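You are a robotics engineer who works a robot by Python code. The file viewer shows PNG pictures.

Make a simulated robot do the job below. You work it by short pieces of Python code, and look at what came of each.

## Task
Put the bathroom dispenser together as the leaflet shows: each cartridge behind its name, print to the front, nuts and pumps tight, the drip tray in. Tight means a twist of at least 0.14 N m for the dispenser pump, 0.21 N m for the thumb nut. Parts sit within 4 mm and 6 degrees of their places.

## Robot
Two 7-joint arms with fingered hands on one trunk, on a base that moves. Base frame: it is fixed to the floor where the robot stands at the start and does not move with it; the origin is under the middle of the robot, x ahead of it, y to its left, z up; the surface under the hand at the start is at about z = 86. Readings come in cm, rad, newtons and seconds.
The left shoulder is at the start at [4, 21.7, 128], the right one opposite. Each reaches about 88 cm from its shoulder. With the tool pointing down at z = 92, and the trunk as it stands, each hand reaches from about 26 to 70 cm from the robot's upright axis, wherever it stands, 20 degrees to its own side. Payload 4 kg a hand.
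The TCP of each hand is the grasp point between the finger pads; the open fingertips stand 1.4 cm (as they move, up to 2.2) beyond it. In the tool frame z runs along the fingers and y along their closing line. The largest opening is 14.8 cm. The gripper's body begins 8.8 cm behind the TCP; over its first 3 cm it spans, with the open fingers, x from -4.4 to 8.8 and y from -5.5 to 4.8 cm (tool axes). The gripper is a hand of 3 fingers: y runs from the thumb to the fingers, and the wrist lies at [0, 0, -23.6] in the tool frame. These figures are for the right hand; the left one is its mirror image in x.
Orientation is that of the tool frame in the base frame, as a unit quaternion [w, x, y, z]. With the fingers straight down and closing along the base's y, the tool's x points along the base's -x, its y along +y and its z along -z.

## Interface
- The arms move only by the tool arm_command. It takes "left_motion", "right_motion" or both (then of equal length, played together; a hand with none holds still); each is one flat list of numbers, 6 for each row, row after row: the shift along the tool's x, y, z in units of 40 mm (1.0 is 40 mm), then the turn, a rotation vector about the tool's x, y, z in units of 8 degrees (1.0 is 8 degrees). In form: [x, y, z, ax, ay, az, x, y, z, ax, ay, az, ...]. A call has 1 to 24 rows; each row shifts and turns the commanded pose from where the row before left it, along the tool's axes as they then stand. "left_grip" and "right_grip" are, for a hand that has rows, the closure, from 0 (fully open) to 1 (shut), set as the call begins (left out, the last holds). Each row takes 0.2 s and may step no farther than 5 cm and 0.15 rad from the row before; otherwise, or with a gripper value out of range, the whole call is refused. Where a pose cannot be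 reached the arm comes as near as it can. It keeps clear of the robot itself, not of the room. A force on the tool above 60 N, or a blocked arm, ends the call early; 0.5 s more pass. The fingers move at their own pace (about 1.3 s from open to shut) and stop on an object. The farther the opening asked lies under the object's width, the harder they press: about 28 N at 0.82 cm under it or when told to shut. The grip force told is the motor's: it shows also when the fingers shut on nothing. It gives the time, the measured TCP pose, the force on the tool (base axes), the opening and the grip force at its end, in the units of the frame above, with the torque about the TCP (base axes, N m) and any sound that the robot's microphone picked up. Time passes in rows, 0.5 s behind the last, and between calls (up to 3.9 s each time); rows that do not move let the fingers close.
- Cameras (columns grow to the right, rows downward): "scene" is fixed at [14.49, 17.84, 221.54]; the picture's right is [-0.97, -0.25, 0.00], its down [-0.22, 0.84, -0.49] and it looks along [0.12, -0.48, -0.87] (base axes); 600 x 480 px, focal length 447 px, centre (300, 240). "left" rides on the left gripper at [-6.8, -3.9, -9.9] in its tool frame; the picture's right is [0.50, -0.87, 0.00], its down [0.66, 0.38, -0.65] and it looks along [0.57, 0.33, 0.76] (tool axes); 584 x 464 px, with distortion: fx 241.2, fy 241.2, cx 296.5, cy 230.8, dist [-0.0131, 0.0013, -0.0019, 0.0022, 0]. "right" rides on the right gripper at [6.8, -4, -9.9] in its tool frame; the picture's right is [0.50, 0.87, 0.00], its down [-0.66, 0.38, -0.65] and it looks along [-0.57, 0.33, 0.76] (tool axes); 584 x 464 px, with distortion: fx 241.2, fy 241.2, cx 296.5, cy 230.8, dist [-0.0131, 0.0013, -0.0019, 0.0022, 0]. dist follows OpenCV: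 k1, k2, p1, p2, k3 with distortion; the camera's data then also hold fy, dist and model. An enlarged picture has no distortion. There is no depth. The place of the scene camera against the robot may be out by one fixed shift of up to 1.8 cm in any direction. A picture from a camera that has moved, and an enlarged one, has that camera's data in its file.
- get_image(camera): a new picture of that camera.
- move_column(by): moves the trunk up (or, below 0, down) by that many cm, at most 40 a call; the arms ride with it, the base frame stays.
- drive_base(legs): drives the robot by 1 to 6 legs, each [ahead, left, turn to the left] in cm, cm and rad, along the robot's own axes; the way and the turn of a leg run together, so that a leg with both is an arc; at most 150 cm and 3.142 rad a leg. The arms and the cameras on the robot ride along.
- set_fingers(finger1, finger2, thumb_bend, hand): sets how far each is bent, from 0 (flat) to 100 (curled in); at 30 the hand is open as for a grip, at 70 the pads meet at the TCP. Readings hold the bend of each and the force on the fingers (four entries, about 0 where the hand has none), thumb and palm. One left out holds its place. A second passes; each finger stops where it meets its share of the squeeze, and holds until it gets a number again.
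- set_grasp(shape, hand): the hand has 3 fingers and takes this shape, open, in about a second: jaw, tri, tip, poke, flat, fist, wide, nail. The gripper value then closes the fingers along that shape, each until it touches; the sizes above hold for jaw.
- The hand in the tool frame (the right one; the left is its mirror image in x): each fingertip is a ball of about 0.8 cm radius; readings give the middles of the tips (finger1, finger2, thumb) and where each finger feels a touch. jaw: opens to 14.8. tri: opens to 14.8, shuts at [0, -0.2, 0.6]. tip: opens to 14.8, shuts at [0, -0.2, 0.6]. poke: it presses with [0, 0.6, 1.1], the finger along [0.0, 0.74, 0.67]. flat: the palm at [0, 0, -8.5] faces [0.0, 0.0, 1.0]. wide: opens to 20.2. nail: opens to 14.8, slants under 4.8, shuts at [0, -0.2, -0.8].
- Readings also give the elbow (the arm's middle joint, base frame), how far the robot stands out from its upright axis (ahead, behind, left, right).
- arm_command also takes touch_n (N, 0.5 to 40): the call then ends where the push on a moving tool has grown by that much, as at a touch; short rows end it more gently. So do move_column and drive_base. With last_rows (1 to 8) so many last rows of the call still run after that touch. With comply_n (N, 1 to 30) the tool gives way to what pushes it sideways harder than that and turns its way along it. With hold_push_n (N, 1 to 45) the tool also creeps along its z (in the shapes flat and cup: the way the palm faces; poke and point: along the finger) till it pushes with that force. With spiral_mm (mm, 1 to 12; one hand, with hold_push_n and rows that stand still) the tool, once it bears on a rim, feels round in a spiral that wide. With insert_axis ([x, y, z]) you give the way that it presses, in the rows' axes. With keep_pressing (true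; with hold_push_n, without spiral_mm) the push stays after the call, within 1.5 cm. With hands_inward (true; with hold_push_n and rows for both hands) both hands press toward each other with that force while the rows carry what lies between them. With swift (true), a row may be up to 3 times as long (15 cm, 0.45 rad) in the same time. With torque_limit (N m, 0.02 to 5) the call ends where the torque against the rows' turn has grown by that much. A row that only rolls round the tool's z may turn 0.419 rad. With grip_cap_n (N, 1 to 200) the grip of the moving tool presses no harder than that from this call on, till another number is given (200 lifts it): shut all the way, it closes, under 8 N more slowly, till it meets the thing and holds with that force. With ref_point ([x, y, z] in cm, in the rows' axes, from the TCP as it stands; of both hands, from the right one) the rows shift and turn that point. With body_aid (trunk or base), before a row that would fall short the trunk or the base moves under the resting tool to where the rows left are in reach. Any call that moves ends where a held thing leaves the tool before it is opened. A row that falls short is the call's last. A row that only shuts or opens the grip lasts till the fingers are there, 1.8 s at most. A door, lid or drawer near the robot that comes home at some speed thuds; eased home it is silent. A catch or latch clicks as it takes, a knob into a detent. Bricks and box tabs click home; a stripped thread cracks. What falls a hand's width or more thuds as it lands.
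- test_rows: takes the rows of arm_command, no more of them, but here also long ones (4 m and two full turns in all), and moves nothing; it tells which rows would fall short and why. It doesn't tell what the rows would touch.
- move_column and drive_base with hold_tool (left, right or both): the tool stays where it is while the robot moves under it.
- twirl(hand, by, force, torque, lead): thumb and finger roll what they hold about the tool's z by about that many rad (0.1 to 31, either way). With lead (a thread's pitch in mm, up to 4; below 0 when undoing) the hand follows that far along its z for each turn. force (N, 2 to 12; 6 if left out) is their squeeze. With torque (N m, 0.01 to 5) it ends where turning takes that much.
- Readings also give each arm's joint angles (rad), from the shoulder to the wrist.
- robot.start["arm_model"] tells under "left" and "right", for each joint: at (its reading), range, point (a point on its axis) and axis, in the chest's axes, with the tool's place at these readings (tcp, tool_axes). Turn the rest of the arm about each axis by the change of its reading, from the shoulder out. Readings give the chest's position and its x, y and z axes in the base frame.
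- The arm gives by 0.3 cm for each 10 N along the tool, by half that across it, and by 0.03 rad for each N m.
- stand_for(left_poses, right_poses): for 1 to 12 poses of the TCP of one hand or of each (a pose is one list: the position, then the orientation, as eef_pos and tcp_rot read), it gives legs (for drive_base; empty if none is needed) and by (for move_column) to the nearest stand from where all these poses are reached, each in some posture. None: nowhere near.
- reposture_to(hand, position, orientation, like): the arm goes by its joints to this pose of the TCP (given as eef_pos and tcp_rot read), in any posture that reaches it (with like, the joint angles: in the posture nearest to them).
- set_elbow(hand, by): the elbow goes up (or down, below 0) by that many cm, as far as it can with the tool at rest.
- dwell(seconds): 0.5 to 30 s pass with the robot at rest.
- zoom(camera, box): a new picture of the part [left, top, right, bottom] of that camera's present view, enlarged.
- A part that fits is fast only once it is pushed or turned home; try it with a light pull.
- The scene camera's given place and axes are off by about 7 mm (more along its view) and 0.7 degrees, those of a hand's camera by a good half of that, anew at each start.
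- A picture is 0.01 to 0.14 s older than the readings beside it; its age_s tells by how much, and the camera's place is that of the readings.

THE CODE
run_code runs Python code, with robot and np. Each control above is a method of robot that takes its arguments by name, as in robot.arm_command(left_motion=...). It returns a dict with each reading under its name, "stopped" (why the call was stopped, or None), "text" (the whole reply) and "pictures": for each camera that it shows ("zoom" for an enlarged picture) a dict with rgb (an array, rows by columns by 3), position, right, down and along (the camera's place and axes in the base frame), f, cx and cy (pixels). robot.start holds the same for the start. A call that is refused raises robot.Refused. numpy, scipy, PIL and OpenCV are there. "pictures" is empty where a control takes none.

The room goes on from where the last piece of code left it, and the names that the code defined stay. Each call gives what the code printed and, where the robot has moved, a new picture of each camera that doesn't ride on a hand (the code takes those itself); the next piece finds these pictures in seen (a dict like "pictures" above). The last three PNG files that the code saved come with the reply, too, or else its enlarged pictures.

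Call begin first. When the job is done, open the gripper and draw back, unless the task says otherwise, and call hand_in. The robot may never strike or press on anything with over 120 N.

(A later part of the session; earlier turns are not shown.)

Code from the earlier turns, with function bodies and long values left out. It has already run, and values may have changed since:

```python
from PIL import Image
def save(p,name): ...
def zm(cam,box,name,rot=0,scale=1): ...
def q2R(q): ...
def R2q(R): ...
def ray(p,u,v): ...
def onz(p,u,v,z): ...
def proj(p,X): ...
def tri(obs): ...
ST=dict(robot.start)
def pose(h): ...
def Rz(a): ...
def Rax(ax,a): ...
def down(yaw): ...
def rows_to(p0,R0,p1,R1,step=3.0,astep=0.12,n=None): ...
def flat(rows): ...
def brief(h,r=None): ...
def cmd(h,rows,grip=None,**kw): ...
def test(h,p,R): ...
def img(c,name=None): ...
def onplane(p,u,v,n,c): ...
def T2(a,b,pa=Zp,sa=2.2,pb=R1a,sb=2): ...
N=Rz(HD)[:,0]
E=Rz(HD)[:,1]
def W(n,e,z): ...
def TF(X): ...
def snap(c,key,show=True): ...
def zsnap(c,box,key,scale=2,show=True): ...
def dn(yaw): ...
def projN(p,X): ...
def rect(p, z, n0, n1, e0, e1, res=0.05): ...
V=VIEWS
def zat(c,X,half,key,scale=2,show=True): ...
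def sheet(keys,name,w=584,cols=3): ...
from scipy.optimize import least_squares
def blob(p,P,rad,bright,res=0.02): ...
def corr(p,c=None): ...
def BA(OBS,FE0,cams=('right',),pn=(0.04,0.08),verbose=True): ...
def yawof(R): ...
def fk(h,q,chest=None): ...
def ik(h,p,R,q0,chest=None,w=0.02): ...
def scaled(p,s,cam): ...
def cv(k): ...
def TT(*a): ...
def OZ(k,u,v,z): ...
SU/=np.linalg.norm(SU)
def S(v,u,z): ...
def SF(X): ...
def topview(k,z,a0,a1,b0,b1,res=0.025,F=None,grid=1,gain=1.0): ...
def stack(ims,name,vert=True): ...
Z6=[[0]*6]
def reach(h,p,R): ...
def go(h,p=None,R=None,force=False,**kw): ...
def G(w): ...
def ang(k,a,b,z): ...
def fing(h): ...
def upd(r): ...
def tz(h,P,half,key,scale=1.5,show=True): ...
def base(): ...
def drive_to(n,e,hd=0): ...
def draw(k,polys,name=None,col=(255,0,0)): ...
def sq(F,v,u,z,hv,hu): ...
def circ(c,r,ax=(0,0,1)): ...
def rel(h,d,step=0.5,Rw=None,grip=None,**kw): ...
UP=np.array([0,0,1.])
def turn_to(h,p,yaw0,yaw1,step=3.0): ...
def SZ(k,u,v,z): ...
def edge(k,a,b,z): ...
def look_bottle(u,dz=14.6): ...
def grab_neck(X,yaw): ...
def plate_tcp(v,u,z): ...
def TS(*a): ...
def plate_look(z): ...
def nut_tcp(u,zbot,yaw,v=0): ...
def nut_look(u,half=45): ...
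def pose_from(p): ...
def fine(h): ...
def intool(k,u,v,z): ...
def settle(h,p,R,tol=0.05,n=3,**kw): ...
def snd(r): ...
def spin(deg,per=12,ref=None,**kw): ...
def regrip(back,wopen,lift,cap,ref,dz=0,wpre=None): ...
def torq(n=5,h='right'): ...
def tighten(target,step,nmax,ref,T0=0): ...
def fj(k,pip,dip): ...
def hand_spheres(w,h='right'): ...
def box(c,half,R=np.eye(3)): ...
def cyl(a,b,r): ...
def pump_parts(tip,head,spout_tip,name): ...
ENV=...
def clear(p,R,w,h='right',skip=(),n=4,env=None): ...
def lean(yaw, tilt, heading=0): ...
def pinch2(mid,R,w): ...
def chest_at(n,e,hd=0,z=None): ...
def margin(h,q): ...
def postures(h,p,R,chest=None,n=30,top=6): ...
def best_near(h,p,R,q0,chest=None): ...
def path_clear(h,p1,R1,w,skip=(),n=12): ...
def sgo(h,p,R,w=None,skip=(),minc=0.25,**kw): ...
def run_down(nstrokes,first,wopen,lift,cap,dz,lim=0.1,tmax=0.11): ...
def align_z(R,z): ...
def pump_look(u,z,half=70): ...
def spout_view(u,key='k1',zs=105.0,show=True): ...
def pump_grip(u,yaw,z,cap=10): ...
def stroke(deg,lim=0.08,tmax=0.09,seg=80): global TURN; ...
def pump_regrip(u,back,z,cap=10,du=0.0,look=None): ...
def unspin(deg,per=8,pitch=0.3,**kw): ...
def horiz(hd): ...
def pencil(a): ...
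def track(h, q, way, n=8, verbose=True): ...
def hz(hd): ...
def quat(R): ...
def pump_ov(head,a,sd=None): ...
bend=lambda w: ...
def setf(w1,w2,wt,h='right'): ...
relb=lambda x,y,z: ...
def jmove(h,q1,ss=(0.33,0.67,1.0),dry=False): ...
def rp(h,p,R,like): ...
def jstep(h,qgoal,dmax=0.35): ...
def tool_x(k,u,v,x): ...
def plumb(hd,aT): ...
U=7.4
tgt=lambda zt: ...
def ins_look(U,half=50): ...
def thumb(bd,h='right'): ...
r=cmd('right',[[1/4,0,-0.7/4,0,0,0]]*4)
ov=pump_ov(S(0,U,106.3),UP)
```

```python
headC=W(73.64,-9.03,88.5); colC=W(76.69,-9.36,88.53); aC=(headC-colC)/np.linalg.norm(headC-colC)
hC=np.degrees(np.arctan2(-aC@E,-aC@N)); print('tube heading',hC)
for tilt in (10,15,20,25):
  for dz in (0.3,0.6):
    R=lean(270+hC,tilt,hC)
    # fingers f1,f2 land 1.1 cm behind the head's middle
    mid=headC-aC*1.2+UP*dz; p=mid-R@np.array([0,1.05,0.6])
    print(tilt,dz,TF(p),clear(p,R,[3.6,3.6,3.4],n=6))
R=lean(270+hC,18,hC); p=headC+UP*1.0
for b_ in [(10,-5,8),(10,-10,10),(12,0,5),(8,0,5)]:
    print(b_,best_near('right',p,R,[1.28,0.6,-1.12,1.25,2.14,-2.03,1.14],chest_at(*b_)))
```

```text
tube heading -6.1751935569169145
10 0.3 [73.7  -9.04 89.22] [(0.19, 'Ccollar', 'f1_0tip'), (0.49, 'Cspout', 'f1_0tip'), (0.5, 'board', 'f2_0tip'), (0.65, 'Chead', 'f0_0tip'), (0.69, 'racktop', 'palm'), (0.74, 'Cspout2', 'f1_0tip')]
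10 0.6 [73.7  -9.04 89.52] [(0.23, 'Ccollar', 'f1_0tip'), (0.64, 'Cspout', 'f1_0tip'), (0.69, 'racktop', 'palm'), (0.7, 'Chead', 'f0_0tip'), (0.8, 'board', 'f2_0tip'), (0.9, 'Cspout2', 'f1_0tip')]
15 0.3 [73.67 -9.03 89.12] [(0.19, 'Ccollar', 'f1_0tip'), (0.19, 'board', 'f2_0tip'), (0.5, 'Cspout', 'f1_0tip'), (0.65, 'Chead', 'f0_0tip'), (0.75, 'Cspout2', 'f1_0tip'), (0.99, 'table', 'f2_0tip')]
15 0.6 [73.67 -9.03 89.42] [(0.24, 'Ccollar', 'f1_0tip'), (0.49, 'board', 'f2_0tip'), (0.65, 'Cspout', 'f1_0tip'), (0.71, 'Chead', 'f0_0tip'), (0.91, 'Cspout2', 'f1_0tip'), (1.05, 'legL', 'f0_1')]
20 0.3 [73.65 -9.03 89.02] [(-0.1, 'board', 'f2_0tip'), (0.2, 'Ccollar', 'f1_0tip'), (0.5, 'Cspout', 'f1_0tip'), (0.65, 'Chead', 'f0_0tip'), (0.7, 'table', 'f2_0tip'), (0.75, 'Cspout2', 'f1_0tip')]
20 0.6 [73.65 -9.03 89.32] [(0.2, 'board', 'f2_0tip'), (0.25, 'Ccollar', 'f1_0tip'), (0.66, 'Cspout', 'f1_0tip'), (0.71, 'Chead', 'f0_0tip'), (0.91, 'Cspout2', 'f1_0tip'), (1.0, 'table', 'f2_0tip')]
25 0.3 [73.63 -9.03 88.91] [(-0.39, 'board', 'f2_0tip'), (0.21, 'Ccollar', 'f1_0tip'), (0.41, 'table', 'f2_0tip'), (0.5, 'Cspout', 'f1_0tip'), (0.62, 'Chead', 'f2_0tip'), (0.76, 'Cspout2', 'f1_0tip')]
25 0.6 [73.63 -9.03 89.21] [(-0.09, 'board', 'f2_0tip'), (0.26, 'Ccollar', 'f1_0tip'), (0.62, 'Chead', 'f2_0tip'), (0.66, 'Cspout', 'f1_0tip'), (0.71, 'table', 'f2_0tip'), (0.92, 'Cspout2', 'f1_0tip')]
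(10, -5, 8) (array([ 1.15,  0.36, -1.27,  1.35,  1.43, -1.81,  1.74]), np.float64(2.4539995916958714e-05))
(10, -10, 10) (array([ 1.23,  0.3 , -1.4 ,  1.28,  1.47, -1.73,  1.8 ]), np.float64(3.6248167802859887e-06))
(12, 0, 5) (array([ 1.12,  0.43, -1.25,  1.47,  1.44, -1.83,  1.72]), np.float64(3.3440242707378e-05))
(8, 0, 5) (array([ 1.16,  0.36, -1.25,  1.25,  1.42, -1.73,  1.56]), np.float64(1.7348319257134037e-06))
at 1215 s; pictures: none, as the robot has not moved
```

```python
y=yawof(pose('right')[1])%360; print(y)
go('right',W(46,-16,110),dn(345),step=2.5)
drive_to(10,-5,8)
print(TF(pose('right')[0]),TF(pose('left')[0]))
RC=lean(270+hC,13,hC)
sgo('right',W(66,-9,102),RC,step=2.5)
pC=headC-aC*1.2+UP*0.5-RC@np.array([0,1.05,0.6])
sgo('right',pC-RC[:,2]*5-N*0.5,RC,step=2.0)
print(ST['right_joint angles'])
zat('right',colC,100,'k1',1.5,False); draw('k1',pump_ov(headC,aC))
zat('scene',colC,40,'k2',1.5,False); draw('k2',pump_ov(headC,aC))
```

```text
348.8909980607096
right p [ 36.27 -32.54 110.07] z [-0.  0. -1.] y [0.61 0.79 0.  ] F [1.0, -1.0, -0.3] T [0.01, 0.0, -0.02] w 4.2 gf 0.0 stop None
   err [ 0.01 -0.03  0.07] deg 0.26
base [10.41 -4.61  7.92] None [57.2, 27.6, 58.5, 40.2]
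[ 61.12  -5.81 109.81] [ 43.63  28.41 112.99]
clear (8.81, 'shelf', 'wrist', 0.0)
right p [ 57.33 -33.87 102.14] z [ 0.2  -0.1  -0.97] y [ 0.85 -0.47  0.23] F [-0.6, 0.4, -0.4] T [0.02, 0.02, 0.0] w 4.2 gf 0.2 stop None
   err [-0.08 -0.1   0.14] deg 0.44
clear (2.47, 'legL', 'f0_1', 1.0)
right p [ 63.26 -35.95  94.27] z [ 0.19 -0.11 -0.97] y [ 0.85 -0.47  0.22] F [0.4, 0.5, -0.5] T [0.03, 0.03, 0.0] w 4.2 gf 0.0 stop None
   err [0.22 0.08 0.04] deg 0.46
[1.703, 0.349, -2.073, 1.435, 1.88, -1.281, 1.731]
at 1224 s; pictures: scene, k1.png, k2.png
```

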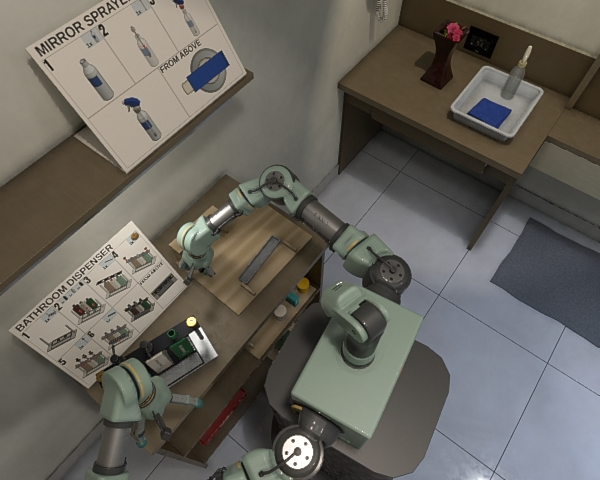

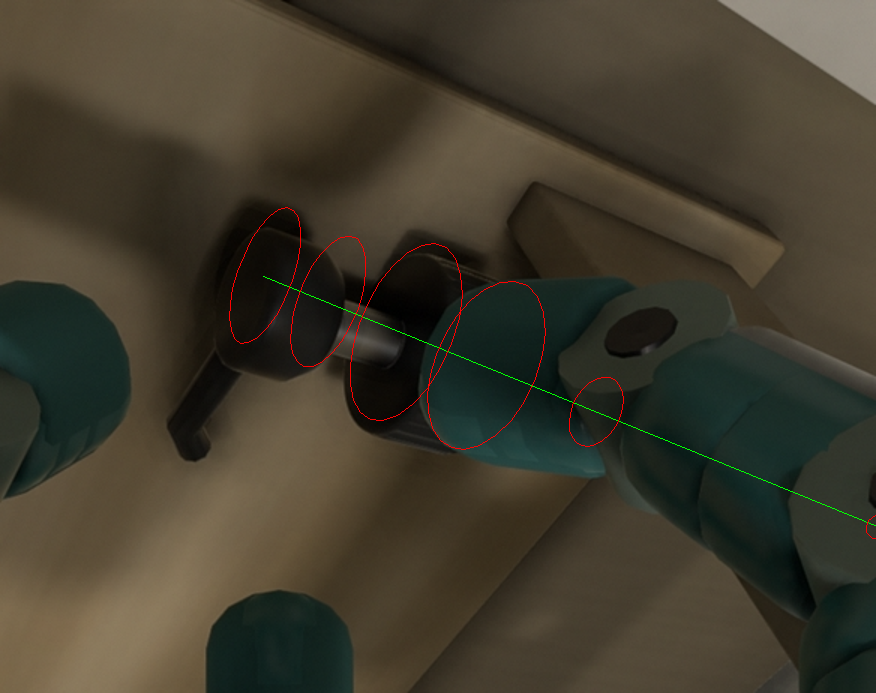

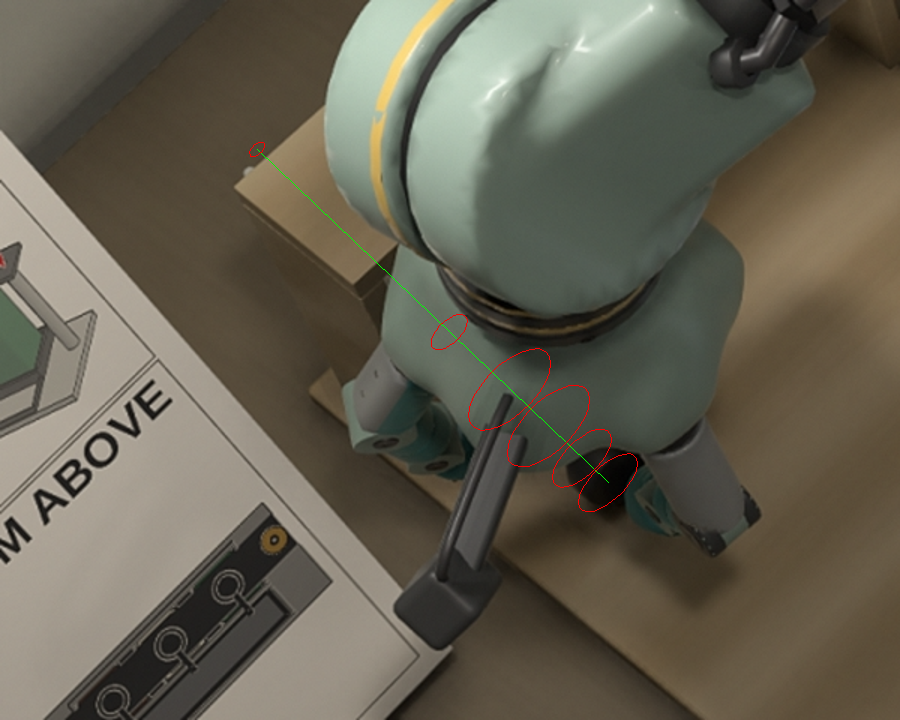

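```python
def bright(k,name,g=1.9,ov=None):
    if ov is not None: draw(k,ov,'_a.jpg'); im=np.asarray(Image.open('_a.jpg'))
    else: im=np.asarray(V[k]['rgb'])
    Image.fromarray((255*(im/255.)**(1/g)).astype(np.uint8)).save(name)
zat('right',headC-aC*1.5,55,'c1',1.5,False); bright('c1','c1.png')
sgo('right',W(66,-9,96),lean(0,10,0),step=2.0)
zat('right',headC-aC*2.5,55,'c2',1.5,False); bright('c2','c2.png')
zat('scene',headC-aC*6,35,'c3',1.5,False); bright('c3','c3.png',1.5)
```

```text
clear (2.36, 'legL', 'f0_1', 0.0)
right p [ 57.28 -34.    96.03] z [ 0.16 -0.07 -0.98] y [ 0.38  0.92 -0.  ] F [-0.1, -1.1, -0.4] T [0.03, 0.01, 0.0] w 4.2 gf 0.0 stop None
   err [-0.13 -0.23  0.03] deg 0.17
at 1227 s; pictures: scene, c1.png, c2.png, c3.png
```

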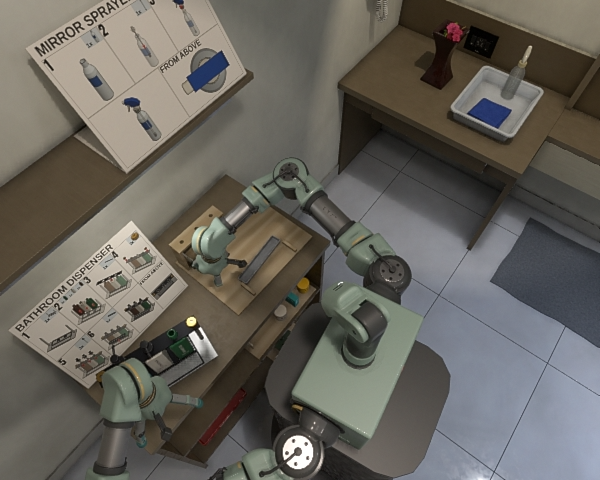

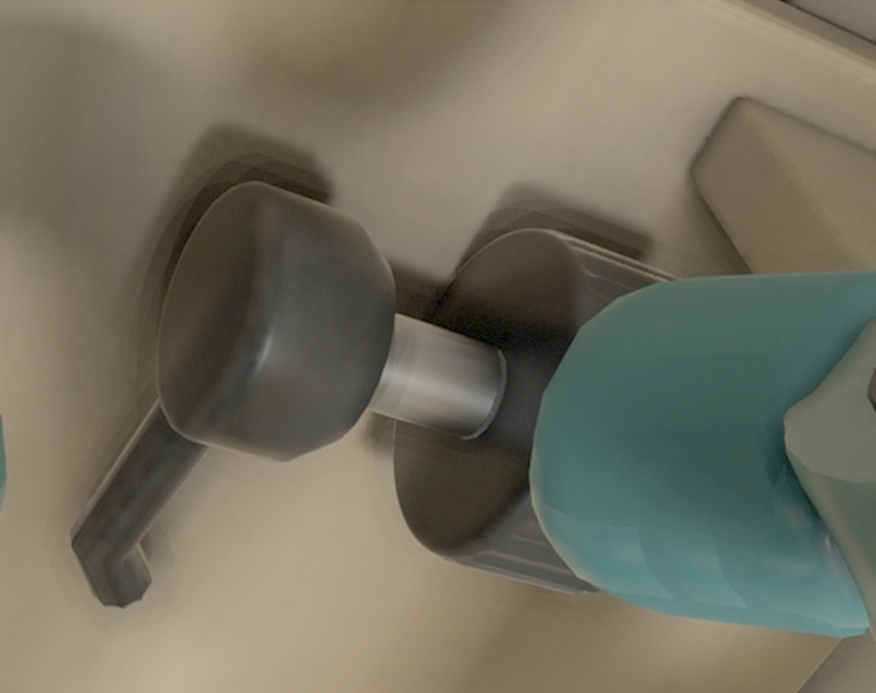

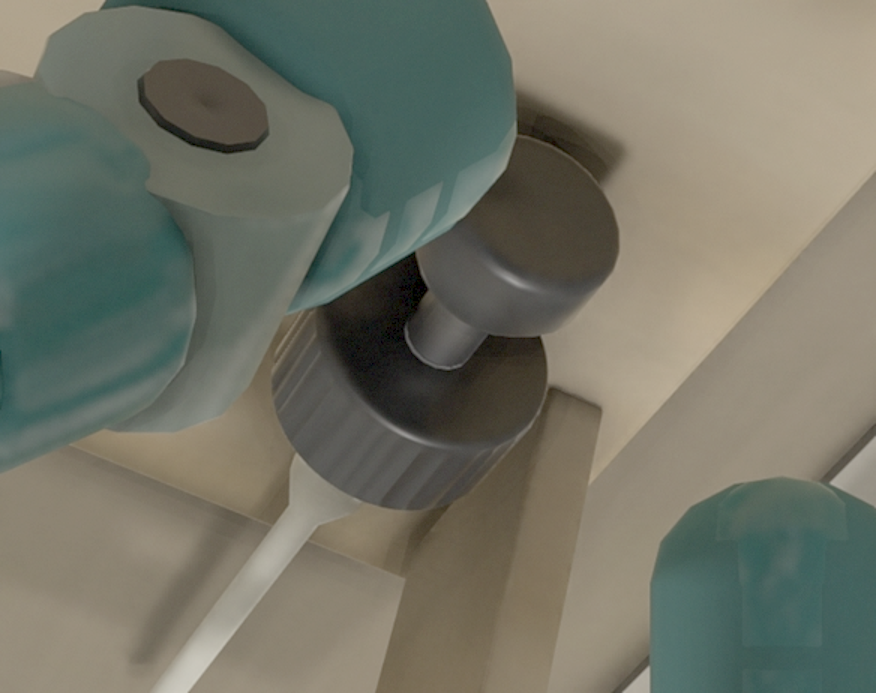

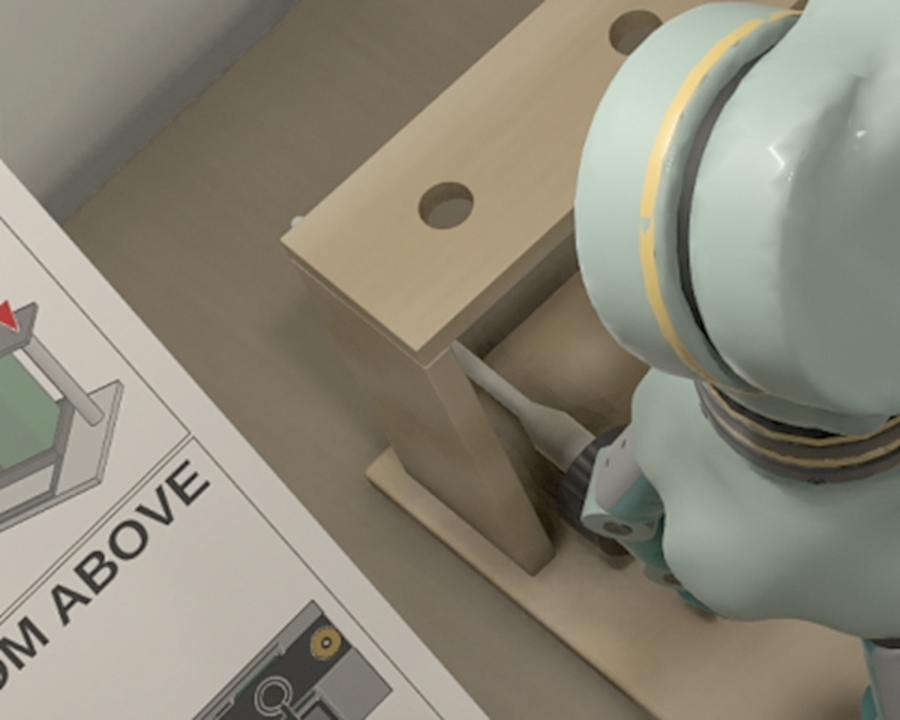

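```python
top=TT(('c1',216,311),('c2',536,214)); print('head top',top)
ct=TT(('c1',480,393),('c2',441,335)); print('collar top',ct)
tp=TT(('c2',172,690),('c3',300,222)); print('tube (rough)',tp)
# fit axis: head top, collar top, tube line in c2, tip in scene
def resC(x):
    hd=W(x[0],x[1],x[2]); a=-(Rz(x[3])@N*np.cos(np.radians(x[4]))+UP*np.sin(np.radians(x[4])))
    A=lambda s: hd+a*(s-16.1); out=[]
    for k,s,uv,w in [('c1',16.7,(216,311),1),('c2',16.7,(536,214),1),('c1',13.95,(480,393),1),('c2',13.95,(441,335),1),('c3',0.1,(298,221),1)]:
        out+=list((projN(cv(k),np.array([A(s)]))[0][0]-uv)*w)
    for k,uv in [('c2',(172,690)),('c2',(298,518)),('c3',(500,385))]:
        P_=projN(cv(k),np.array([A(2),A(9)]))[0]; d=P_[1]-P_[0]; d/=np.linalg.norm(d); v=np.array(uv)-P_[0]; out.append(d[0]*v[1]-d[1]*v[0])
    return out
s=least_squares(resC,[73.6,-9,88.3,-4,2]); print(s.x,np.round(s.fun,1))
x=s.x; headC=W(*x[:3]); aC=-(Rz(x[3])@N*np.cos(np.radians(x[4]))+UP*np.sin(np.radians(x[4]))); hC=x[3]; colC=headC-aC*3.05
print(TF(headC),TF(colC),OZ('c1',120,600,87.3),OZ('c1',105,550,87.3))
for k in ('c1','c2'): bright(k,k+'.png',ov=pump_ov(headC,aC))
```

```text
head top (array([72.95, -9.32, 88.65]), array([0.06, 0.06]))
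collar top (array([75.75, -9.48, 88.51]), array([0.02, 0.02]))
tube (rough) (array([ 90.32, -10.19,  86.72]), array([0.59, 0.59]))
[73.57 -9.36 88.58 -3.33 -0.14] [ 4.2  1.5  4.7 -6.6 -0.8  5.3  1.1  0.5  0.8  0.9  2.4 -2.8 -4.8]
[73.57 -9.36 88.58] [76.61 -9.53 88.57] [ 73.84 -13.67  87.3 ] [ 73.44 -13.06  87.3 ]
at 1227 s; pictures: c1.png, c2.png
```

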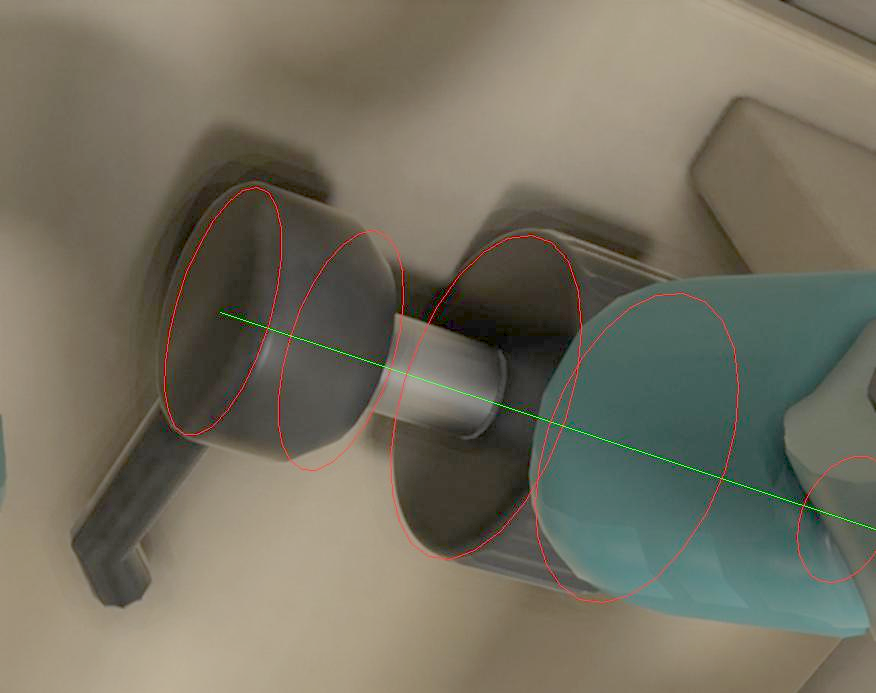

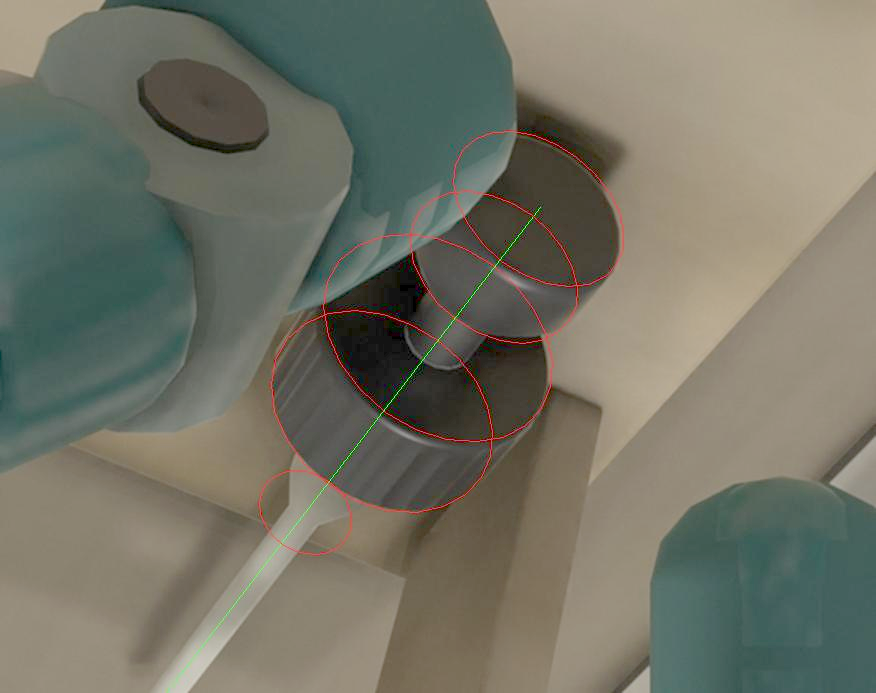

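```python
ENV.update(pump_parts(headC-aC*16.1,headC,W(73.5,-13.2,87.3),'C'))
RC=lean(270+hC,13,hC)
pC=headC-aC*1.15+UP*0.5-RC@np.array([0,1.1,0.6])
print(clear(pC,RC,3.7,n=6))
cmd('right',Z6*2,G(3.6),grip_cap_n=5)
sgo('right',pC-RC[:,2]*4,RC,step=2.0)
sgo('right',pC-RC[:,2]*2.2,RC,step=0.8)
settle('right',pC-RC[:,2]*2.2,RC)
r=sgo('right',pC,RC,step=0.3,touch_n=1.5,minc=0.1); fing('right')
t,R=fine('right'); print('err tool',R.T@(pC-t))
zat('right',headC-aC*1,75,'c1',1.5,False); bright('c1','c1.png',ov=pump_ov(headC,aC))
```

```text
[(0.3, 'Ccollar', 'f0_0tip'), (0.53, 'board', 'f2_0tip'), (0.68, 'Chead', 'f0_0tip'), (0.73, 'Cspout', 'f1_0tip'), (1.03, 'Cspout2', 'f1_0tip'), (1.2, 'Cstem', 'f0_0tip')]
clear (2.08, 'racktop', 'f1_2', 0.82)
right p [ 63.32 -36.55  93.29] z [ 0.21 -0.1  -0.97] y [ 0.88 -0.43  0.23] F [-0.1, -0.9, 0.2] T [0.0, -0.01, -0.03] w 3.64 gf 0.1 stop None
   err [-0.08  0.05 -0.02] deg 0.28
clear (1.53, 'Ccollar', 'f0_0tip', 1.0)
right p [ 63.77 -36.79  91.51] z [ 0.21 -0.1  -0.97] y [ 0.88 -0.43  0.23] F [0.7, -0.4, 0.3] T [-0.01, 0.02, 0.02] w 3.64 gf 0.0 stop None
   err [ 0.01 -0.01 -0.04] deg 0.26
settled 1 T [73.01 -9.33 91.54] S [ 19.86 -24.83  91.54] err [-0.01  0.   -0.02] deg 0.12 None
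clear (0.3, 'Ccollar', 'f0_0tip', 1.0)
right p [ 64.22 -37.    89.58] z [ 0.2  -0.1  -0.98] y [ 0.88 -0.43  0.22] F [0.2, 0.1, 1.0] T [0.03, -0.03, 0.04] w 3.64 gf 0.1 stop None
   err [ 0.01 -0.    0.17] deg 0.50
{'bend': [60.0, 60.0, 60.0], 'finger forces': [0.1, 0.0, 0.0, 0.0, 0.0, 0.0], 'fingertips': [[2.26, 1.24, 0.59], [-2.22, 1.33, 0.57], [-0.01, -2.59, 0.57]]}
err tool [ 0.02 -0.09  0.11]
at 1235 s; pictures: scene, c1.png
```

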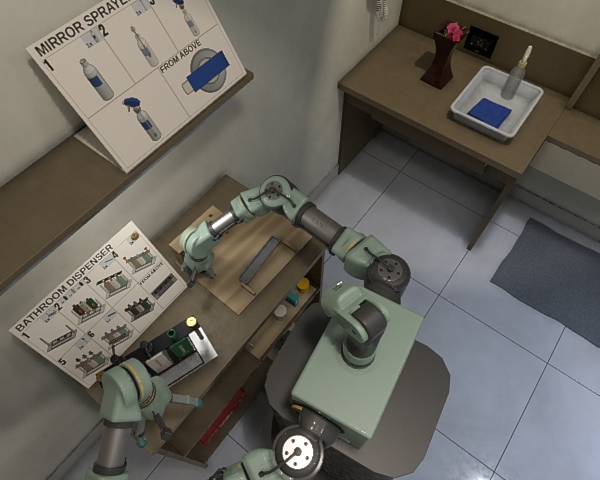

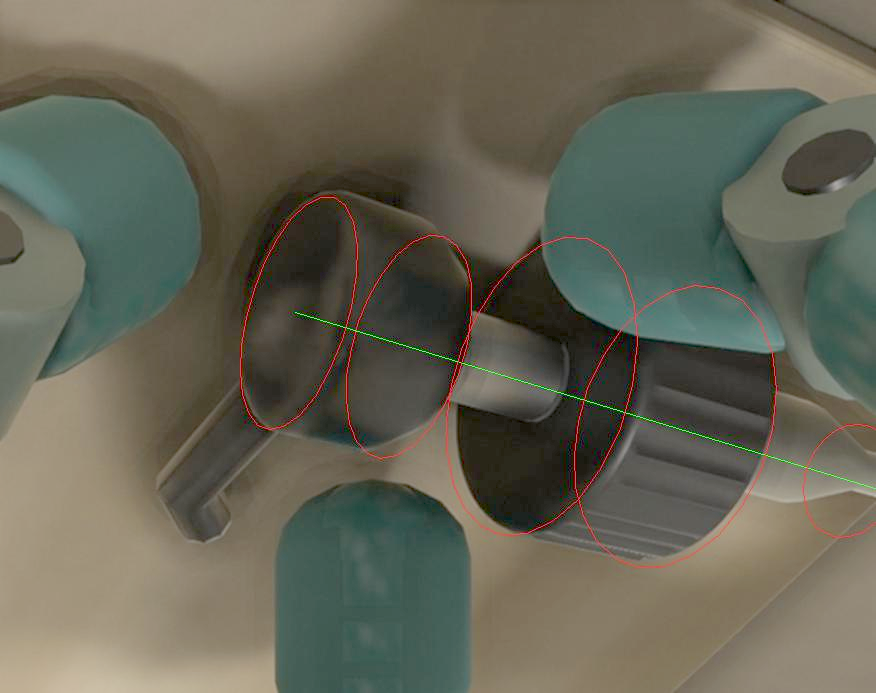

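```python
rel('right',-UP*0.2,step=0.2,touch_n=2)
upd(robot.set_fingers(finger1=65.5,finger2=65.5,thumb_bend=63.5,hand='right')); fing('right')
d=aC*np.array([1,1,0]); d/=np.linalg.norm(d)
r=rel('right',d*3,step=0.4,touch_n=2.5); fing('right')
t,R=pose('right')
zat('right',headC+d*2,75,'c1',1.5,False); bright('c1','c1.png',ov=pump_ov(headC+d*3,aC))
```

```text
right S [ 20.27 -24.84  89.36] T [73.4  -9.46 89.36] moved [-0.19 -0.01 -0.18] F [-0.9, 0.5, 0.0] stop None
{'bend': [64.0, 64.0, 63.0], 'finger forces': [0.1, 0.1, 0.0, 0.1, 0.0, 0.0], 'fingertips': [[1.56, 0.94, 0.59], [-1.59, 0.91, 0.53], [0.0, -2.1, 0.66]]}
right S [ 17.45 -25.41  89.01] T [70.54 -9.11 89.01] moved [-2.5   1.42 -0.34] F [0.3, -0.4, 0.5] stop None
{'bend': [64.0, 65.0, 63.0], 'finger forces': [0.2, 0.2, 0.0, 0.0, 0.1, 0.0], 'fingertips': [[1.56, 0.94, 0.59], [-1.59, 0.91, 0.53], [0.0, -2.1, 0.66]]}
at 1239 s; pictures: scene, c1.png
```

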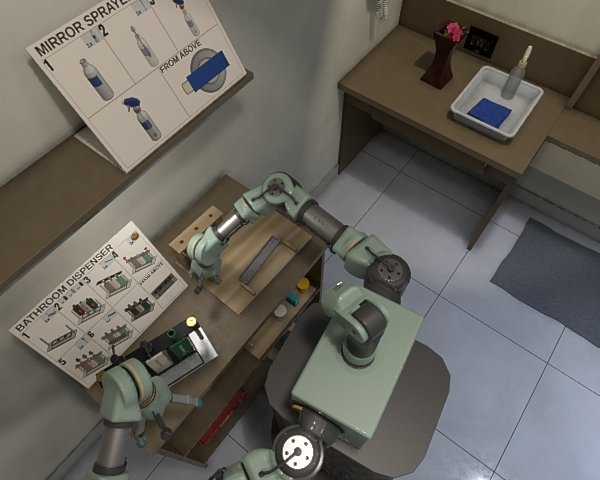

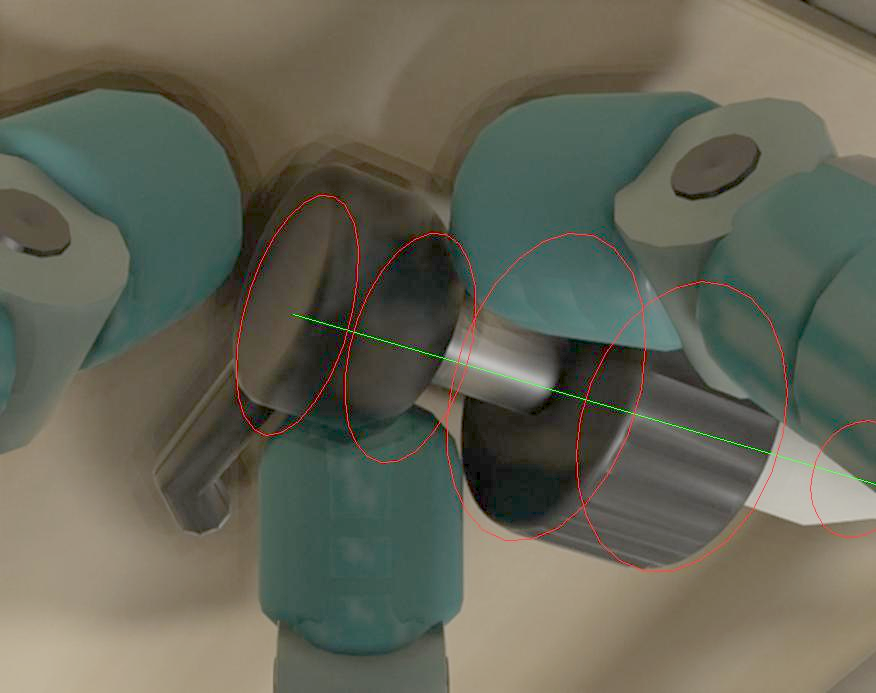

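```python
r=rel('right',d*5.5+UP*0.2,step=0.5,touch_n=2.5); fing('right')
cmd('right',Z6*3,G(3.7)); fing('right')
t,R=pose('right')
rel('right',-R[:,2]*2.5,step=0.5,touch_n=2)
rel('right',UP*4-N*1,step=1.5)
zat('right',headC+d*7,75,'c1',1.5,False); bright('c1','c1.png',ov=pump_ov(headC+d*8.5,aC))
cmd('right',Z6*1,G(7))
go('right',W(66.5,-8.3,97),dn(hC),step=2.0)
zat('right',headC+d*4,95,'c2',1.5,False); bright('c2','c2.png',ov=pump_ov(headC+d*8.5,aC))
zat('scene',headC+d*2,35,'c3',1.5,False); bright('c3','c3.png',1.5,ov=pump_ov(headC+d*8.5,aC))
```

```text
right S [ 12.1  -26.73  89.33] T [65.04 -8.69 89.33] moved [-4.91  2.51  0.32] F [-1.0, 0.2, 0.5] stop None
{'bend': [65.0, 65.0, 63.0], 'finger forces': [0.2, 0.2, 0.0, 0.0, 0.0, 0.0], 'fingertips': [[1.56, 0.94, 0.59], [-1.49, 0.88, 0.58], [0.0, -2.1, 0.66]]}
{'bend': [60.0, 60.0, 60.0], 'finger forces': [0.0, 0.0, 0.1, 0.0, 0.1, 0.0], 'fingertips': [[2.19, 1.39, 0.67], [-2.28, 1.37, 0.61], [0.07, -2.73, 0.62]]}
right S [ 11.79 -26.97  91.9 ] T [64.68 -8.82 91.9 ] moved [-0.39 -0.01  2.58] F [-0.3, 0.2, -1.1] stop None
right S [ 10.67 -27.27  95.78] T [63.52 -8.76 95.78] moved [-1.04  0.51  3.88] F [0.5, 0.1, -0.4] stop None
right p [ 58.05 -33.2   97.13] z [-0.  0. -1.] y [ 0.44  0.9  -0.  ] F [0.5, 0.3, -0.3] T [-0.02, 0.03, -0.01] w 7.0 gf 0.0 stop None
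   err [-0.1   0.12  0.13] deg 0.23
at 1250 s; pictures: scene, c1.png, c2.png, c3.png
```

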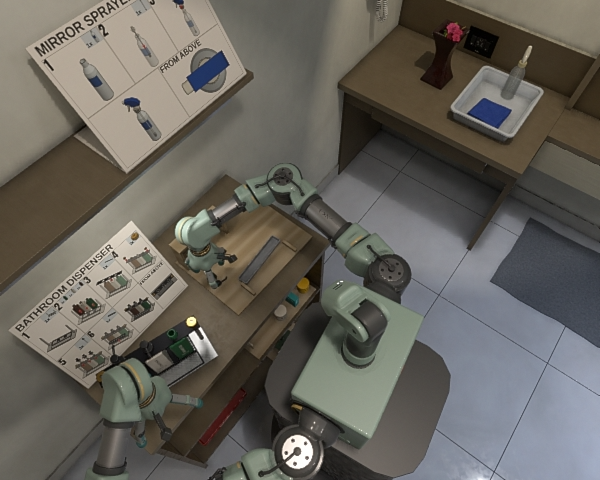

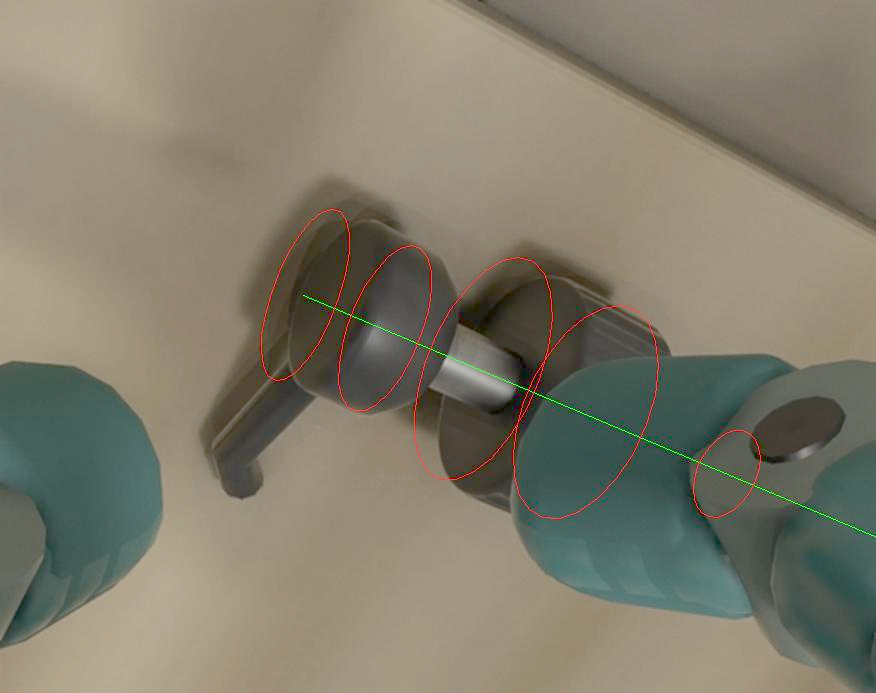

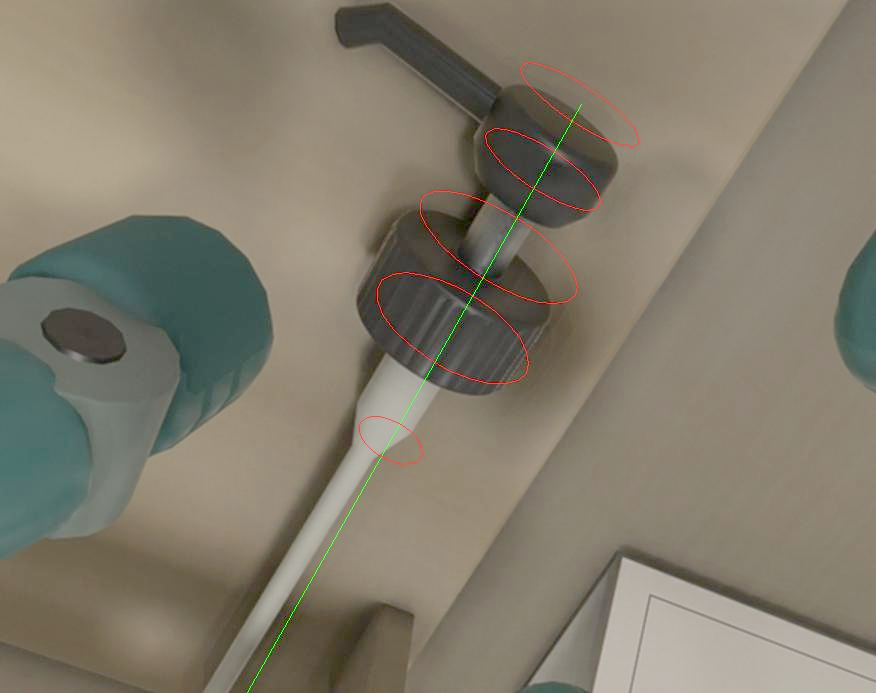

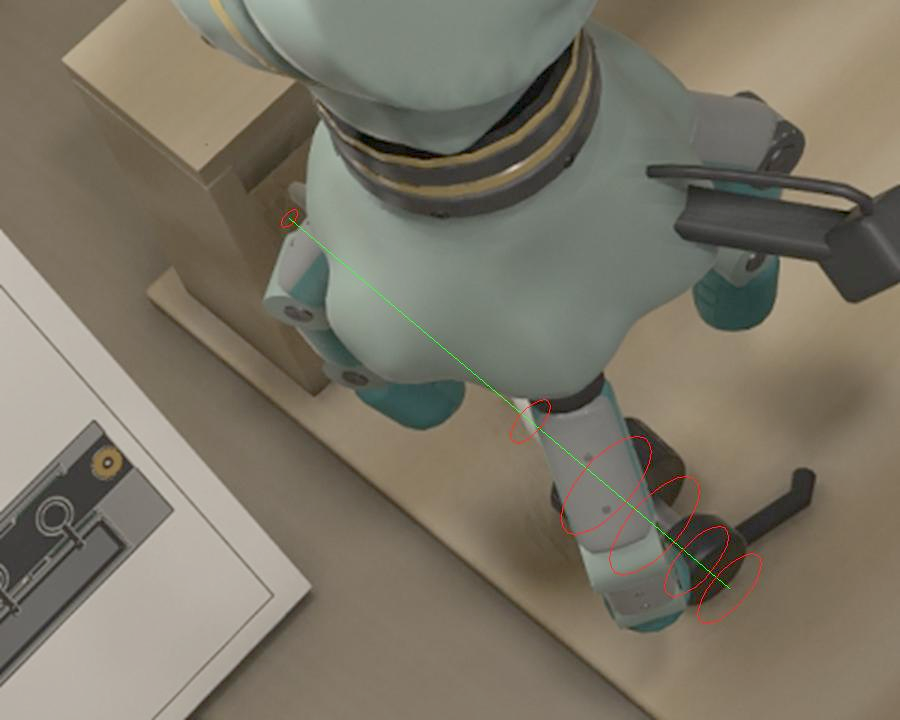

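```python
def fit_pump(pts,lines,x0):
    def res(x):
        hd=W(x[0],x[1],x[2]); a=-(Rz(x[3])@N*np.cos(np.radians(x[4]))+UP*np.sin(np.radians(x[4])))
        A=lambda s: hd+a*(s-16.1); out=[]
        for k,s,uv,w in pts: out+=list((projN(cv(k),np.array([A(s)]))[0][0]-uv)*w)
        for k,uv in lines:
            P_=projN(cv(k),np.array([A(2),A(9)]))[0]; d=P_[1]-P_[0]; d/=np.linalg.norm(d); v=np.array(uv)-P_[0]; out.append(d[0]*v[1]-d[1]*v[0])
        return out
    s=least_squares(res,x0); print(s.x,np.round(s.fun,1)); x=s.x
    return W(*x[:3]),-(Rz(x[3])@N*np.cos(np.radians(x[4]))+UP*np.sin(np.radians(x[4]))),x[3]
headC,aC,hC=fit_pump([('c1',16.7,(332,305),1),('c1',13.95,(510,383),1),('c2',16.7,(559,125),1),('c2',13.95,(478,264),1),('c3',0.1,(297,190),1)],[('c2',(212,690)),('c2',(368,448))],[65.5,-9,88.5,-5,0])
ENV.update(pump_parts(headC-aC*16.1,headC,OZ('c2',345,27,87.3) if False else W(*OZ('c2',380,20,87.3)),'C'))
RP=pencil(aC); pG=headC-aC*3.35-RP[:,2]*0.45+RP[:,1]*0.2
print(TF(pG),yawof(RP),clear(pG,RP,[6.5,6.5,5.5],n=7))
bright('c2','c2.png',ov=pump_ov(headC,aC))
```

```text
[65.66 -8.97 88.3  -5.66  0.92] [ 4.7 -0.9 -8.1  1.1  0.9  4.1 -0.2 -0.7  0.8 -0.4 -4.2  2.6]
[69.01 -9.1  88.81] -5.656979849819638 [(0.33, 'Chead', 'f0_0tip'), (0.45, 'board', 'f0_0tip'), (0.75, 'Cbody', 'f1_0tip'), (0.97, 'Ccollar', 'f2_0tip'), (1.15, 'Ctube', 'f1_0tip'), (1.22, 'Cstem', 'f0_0tip'), (1.25, 'table', 'f0_0tip')]
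at 1250 s; pictures: c2.png
```

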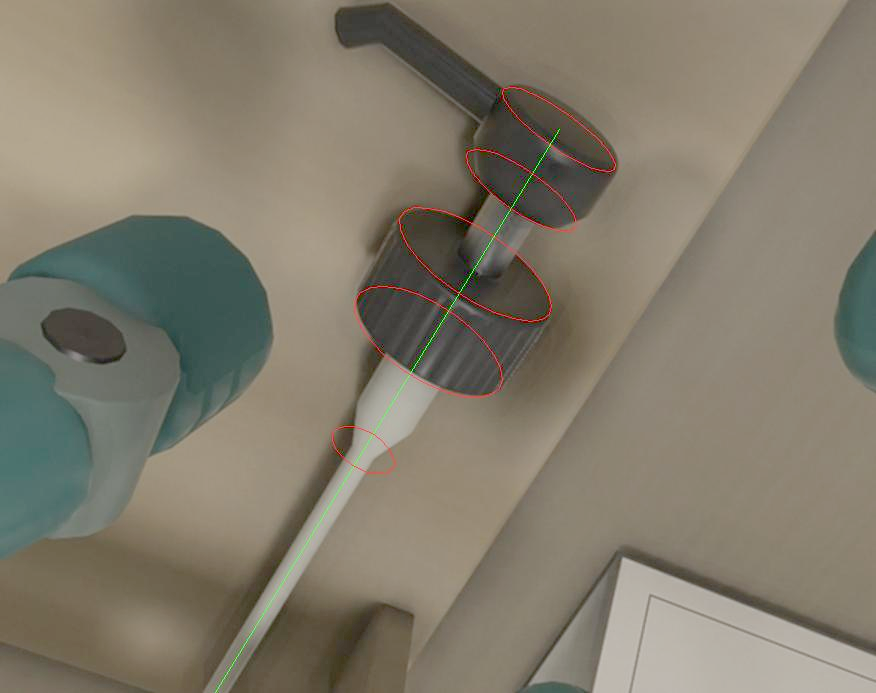

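```python
headC=headC+UP*0.08
pG=headC-aC*3.3-RP[:,2]*0.5+RP[:,1]*0.45
cmd('right',Z6*1,G(6.8),grip_cap_n=10)
sgo('right',pG-RP[:,2]*3,RP,step=1.5)
settle('right',pG-RP[:,2]*3,RP)
r=sgo('right',pG,RP,step=0.5,touch_n=2)
t,R=fine('right'); print('err tool',R.T@(pG-t))
setf(5.6,4.6,4.8)
setf(3.6,3.2,4.3)
zat('right',headC-aC*4,110,'k1',1.5,False); bright('k1','k1.png',1.5,ov=pump_ov(headC,aC))
```

```text
clear (2.02, 'Chead', 'f0_0tip', 1.0)
right p [ 60.31 -34.95  91.91] z [ 0.02 -0.01 -1.  ] y [0.48 0.88 0.  ] F [-0.1, -0.5, 0.5] T [0.03, 0.01, -0.01] w 6.81 gf 0.1 stop None
   err [ 0.13 -0.19 -0.03] deg 0.27
settled 3 T [69.02 -9.03 91.97] S [ 15.99 -25.81  91.97] err [ 0.01 -0.21  0.03] deg 0.15 None
clear (0.58, 'board', 'f0_0tip', 1.0)
right p [ 60.25 -34.72  88.92] z [ 0.01 -0.01 -1.  ] y [ 0.48  0.88 -0.  ] F [-0.3, 0.2, 0.3] T [-0.02, -0.01, -0.02] w 6.81 gf 0.1 stop None
   err [ 0.03  0.06 -0.02] deg 0.15
err tool [-0.07 -0.24 -0.11]
{'bend': [54.0, 57.0, 56.0], 'finger forces': [0.0, 0.0, 0.1, 0.0, 0.1, 0.0], 'fingertips': [[3.35, 1.9, 0.68], [-2.77, 1.56, 0.67], [-0.02, -3.41, 0.64]]}
{'bend': [59.0, 61.0, 58.0], 'finger forces': [0.1, 0.0, 0.1, 0.0, 0.0, 0.1], 'fingertips': [[2.41, 1.36, 0.68], [-2.24, 1.13, 0.62], [-0.03, -3.05, 0.65]]}
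at 1258 s; pictures: scene, k1.png
```

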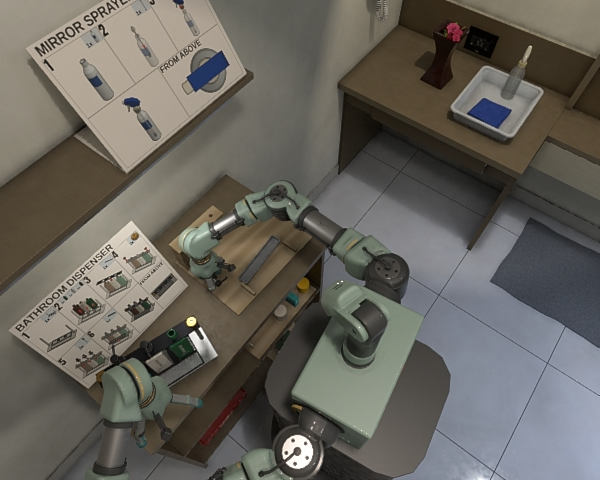

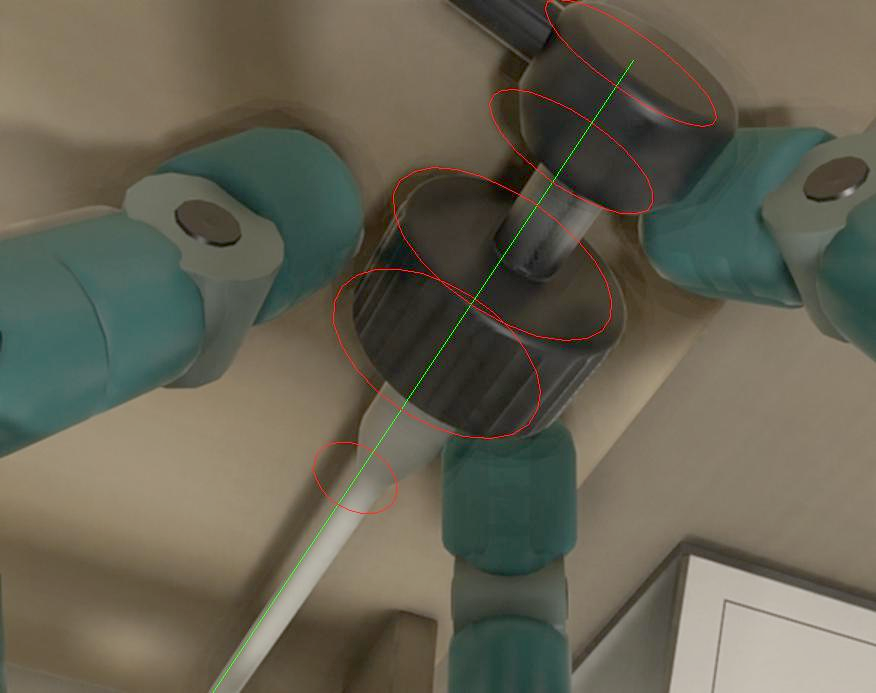

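```python
setf(0.5,0.5,2.5); print(ST['right_force'],ST['right_finger_force'])
rel('right',UP*2.5,step=0.4); fing('right')
t,R=pose('right'); hd_=t+R@np.array([3.3,0.1,0.35])
zat('right',t-R[:,0]*3,130,'k1',1.5,False); bright('k1','k1.png',1.5,ov=pump_ov(hd_,R[:,0]))
```

```text
{'bend': [61.0, 61.0, 63.0], 'finger forces': [3.3, 3.3, 0.1, 0.0, 6.5, 0.0], 'fingertips': [[1.86, 1.28, 0.89], [-1.74, 1.35, 0.95], [-0.02, -1.93, 0.47]], 'touch': [[2.03, 1.06, 0.56], [-1.83, 0.68, 0.7], [0.0, -1.48, 0.46]]}
[0.2, -0.6, 0.8] 6.1
right S [ 15.74 -25.63  91.44] T [68.85 -8.79 91.44] moved [-0.11  0.07  2.49] F [-0.6, 0.0, -0.2] stop None
{'bend': [61.0, 61.0, 63.0], 'finger forces': [3.3, 3.2, 0.0, 0.1, 6.0, 0.0], 'fingertips': [[1.86, 1.22, 0.9], [-1.74, 1.35, 0.95], [-0.02, -1.93, 0.47]], 'touch': [[1.97, 1.17, 0.51], [-1.74, 0.69, 0.74], [-0.03, -1.4, 0.44]]}
at 1261 s; pictures: scene, k1.png
```

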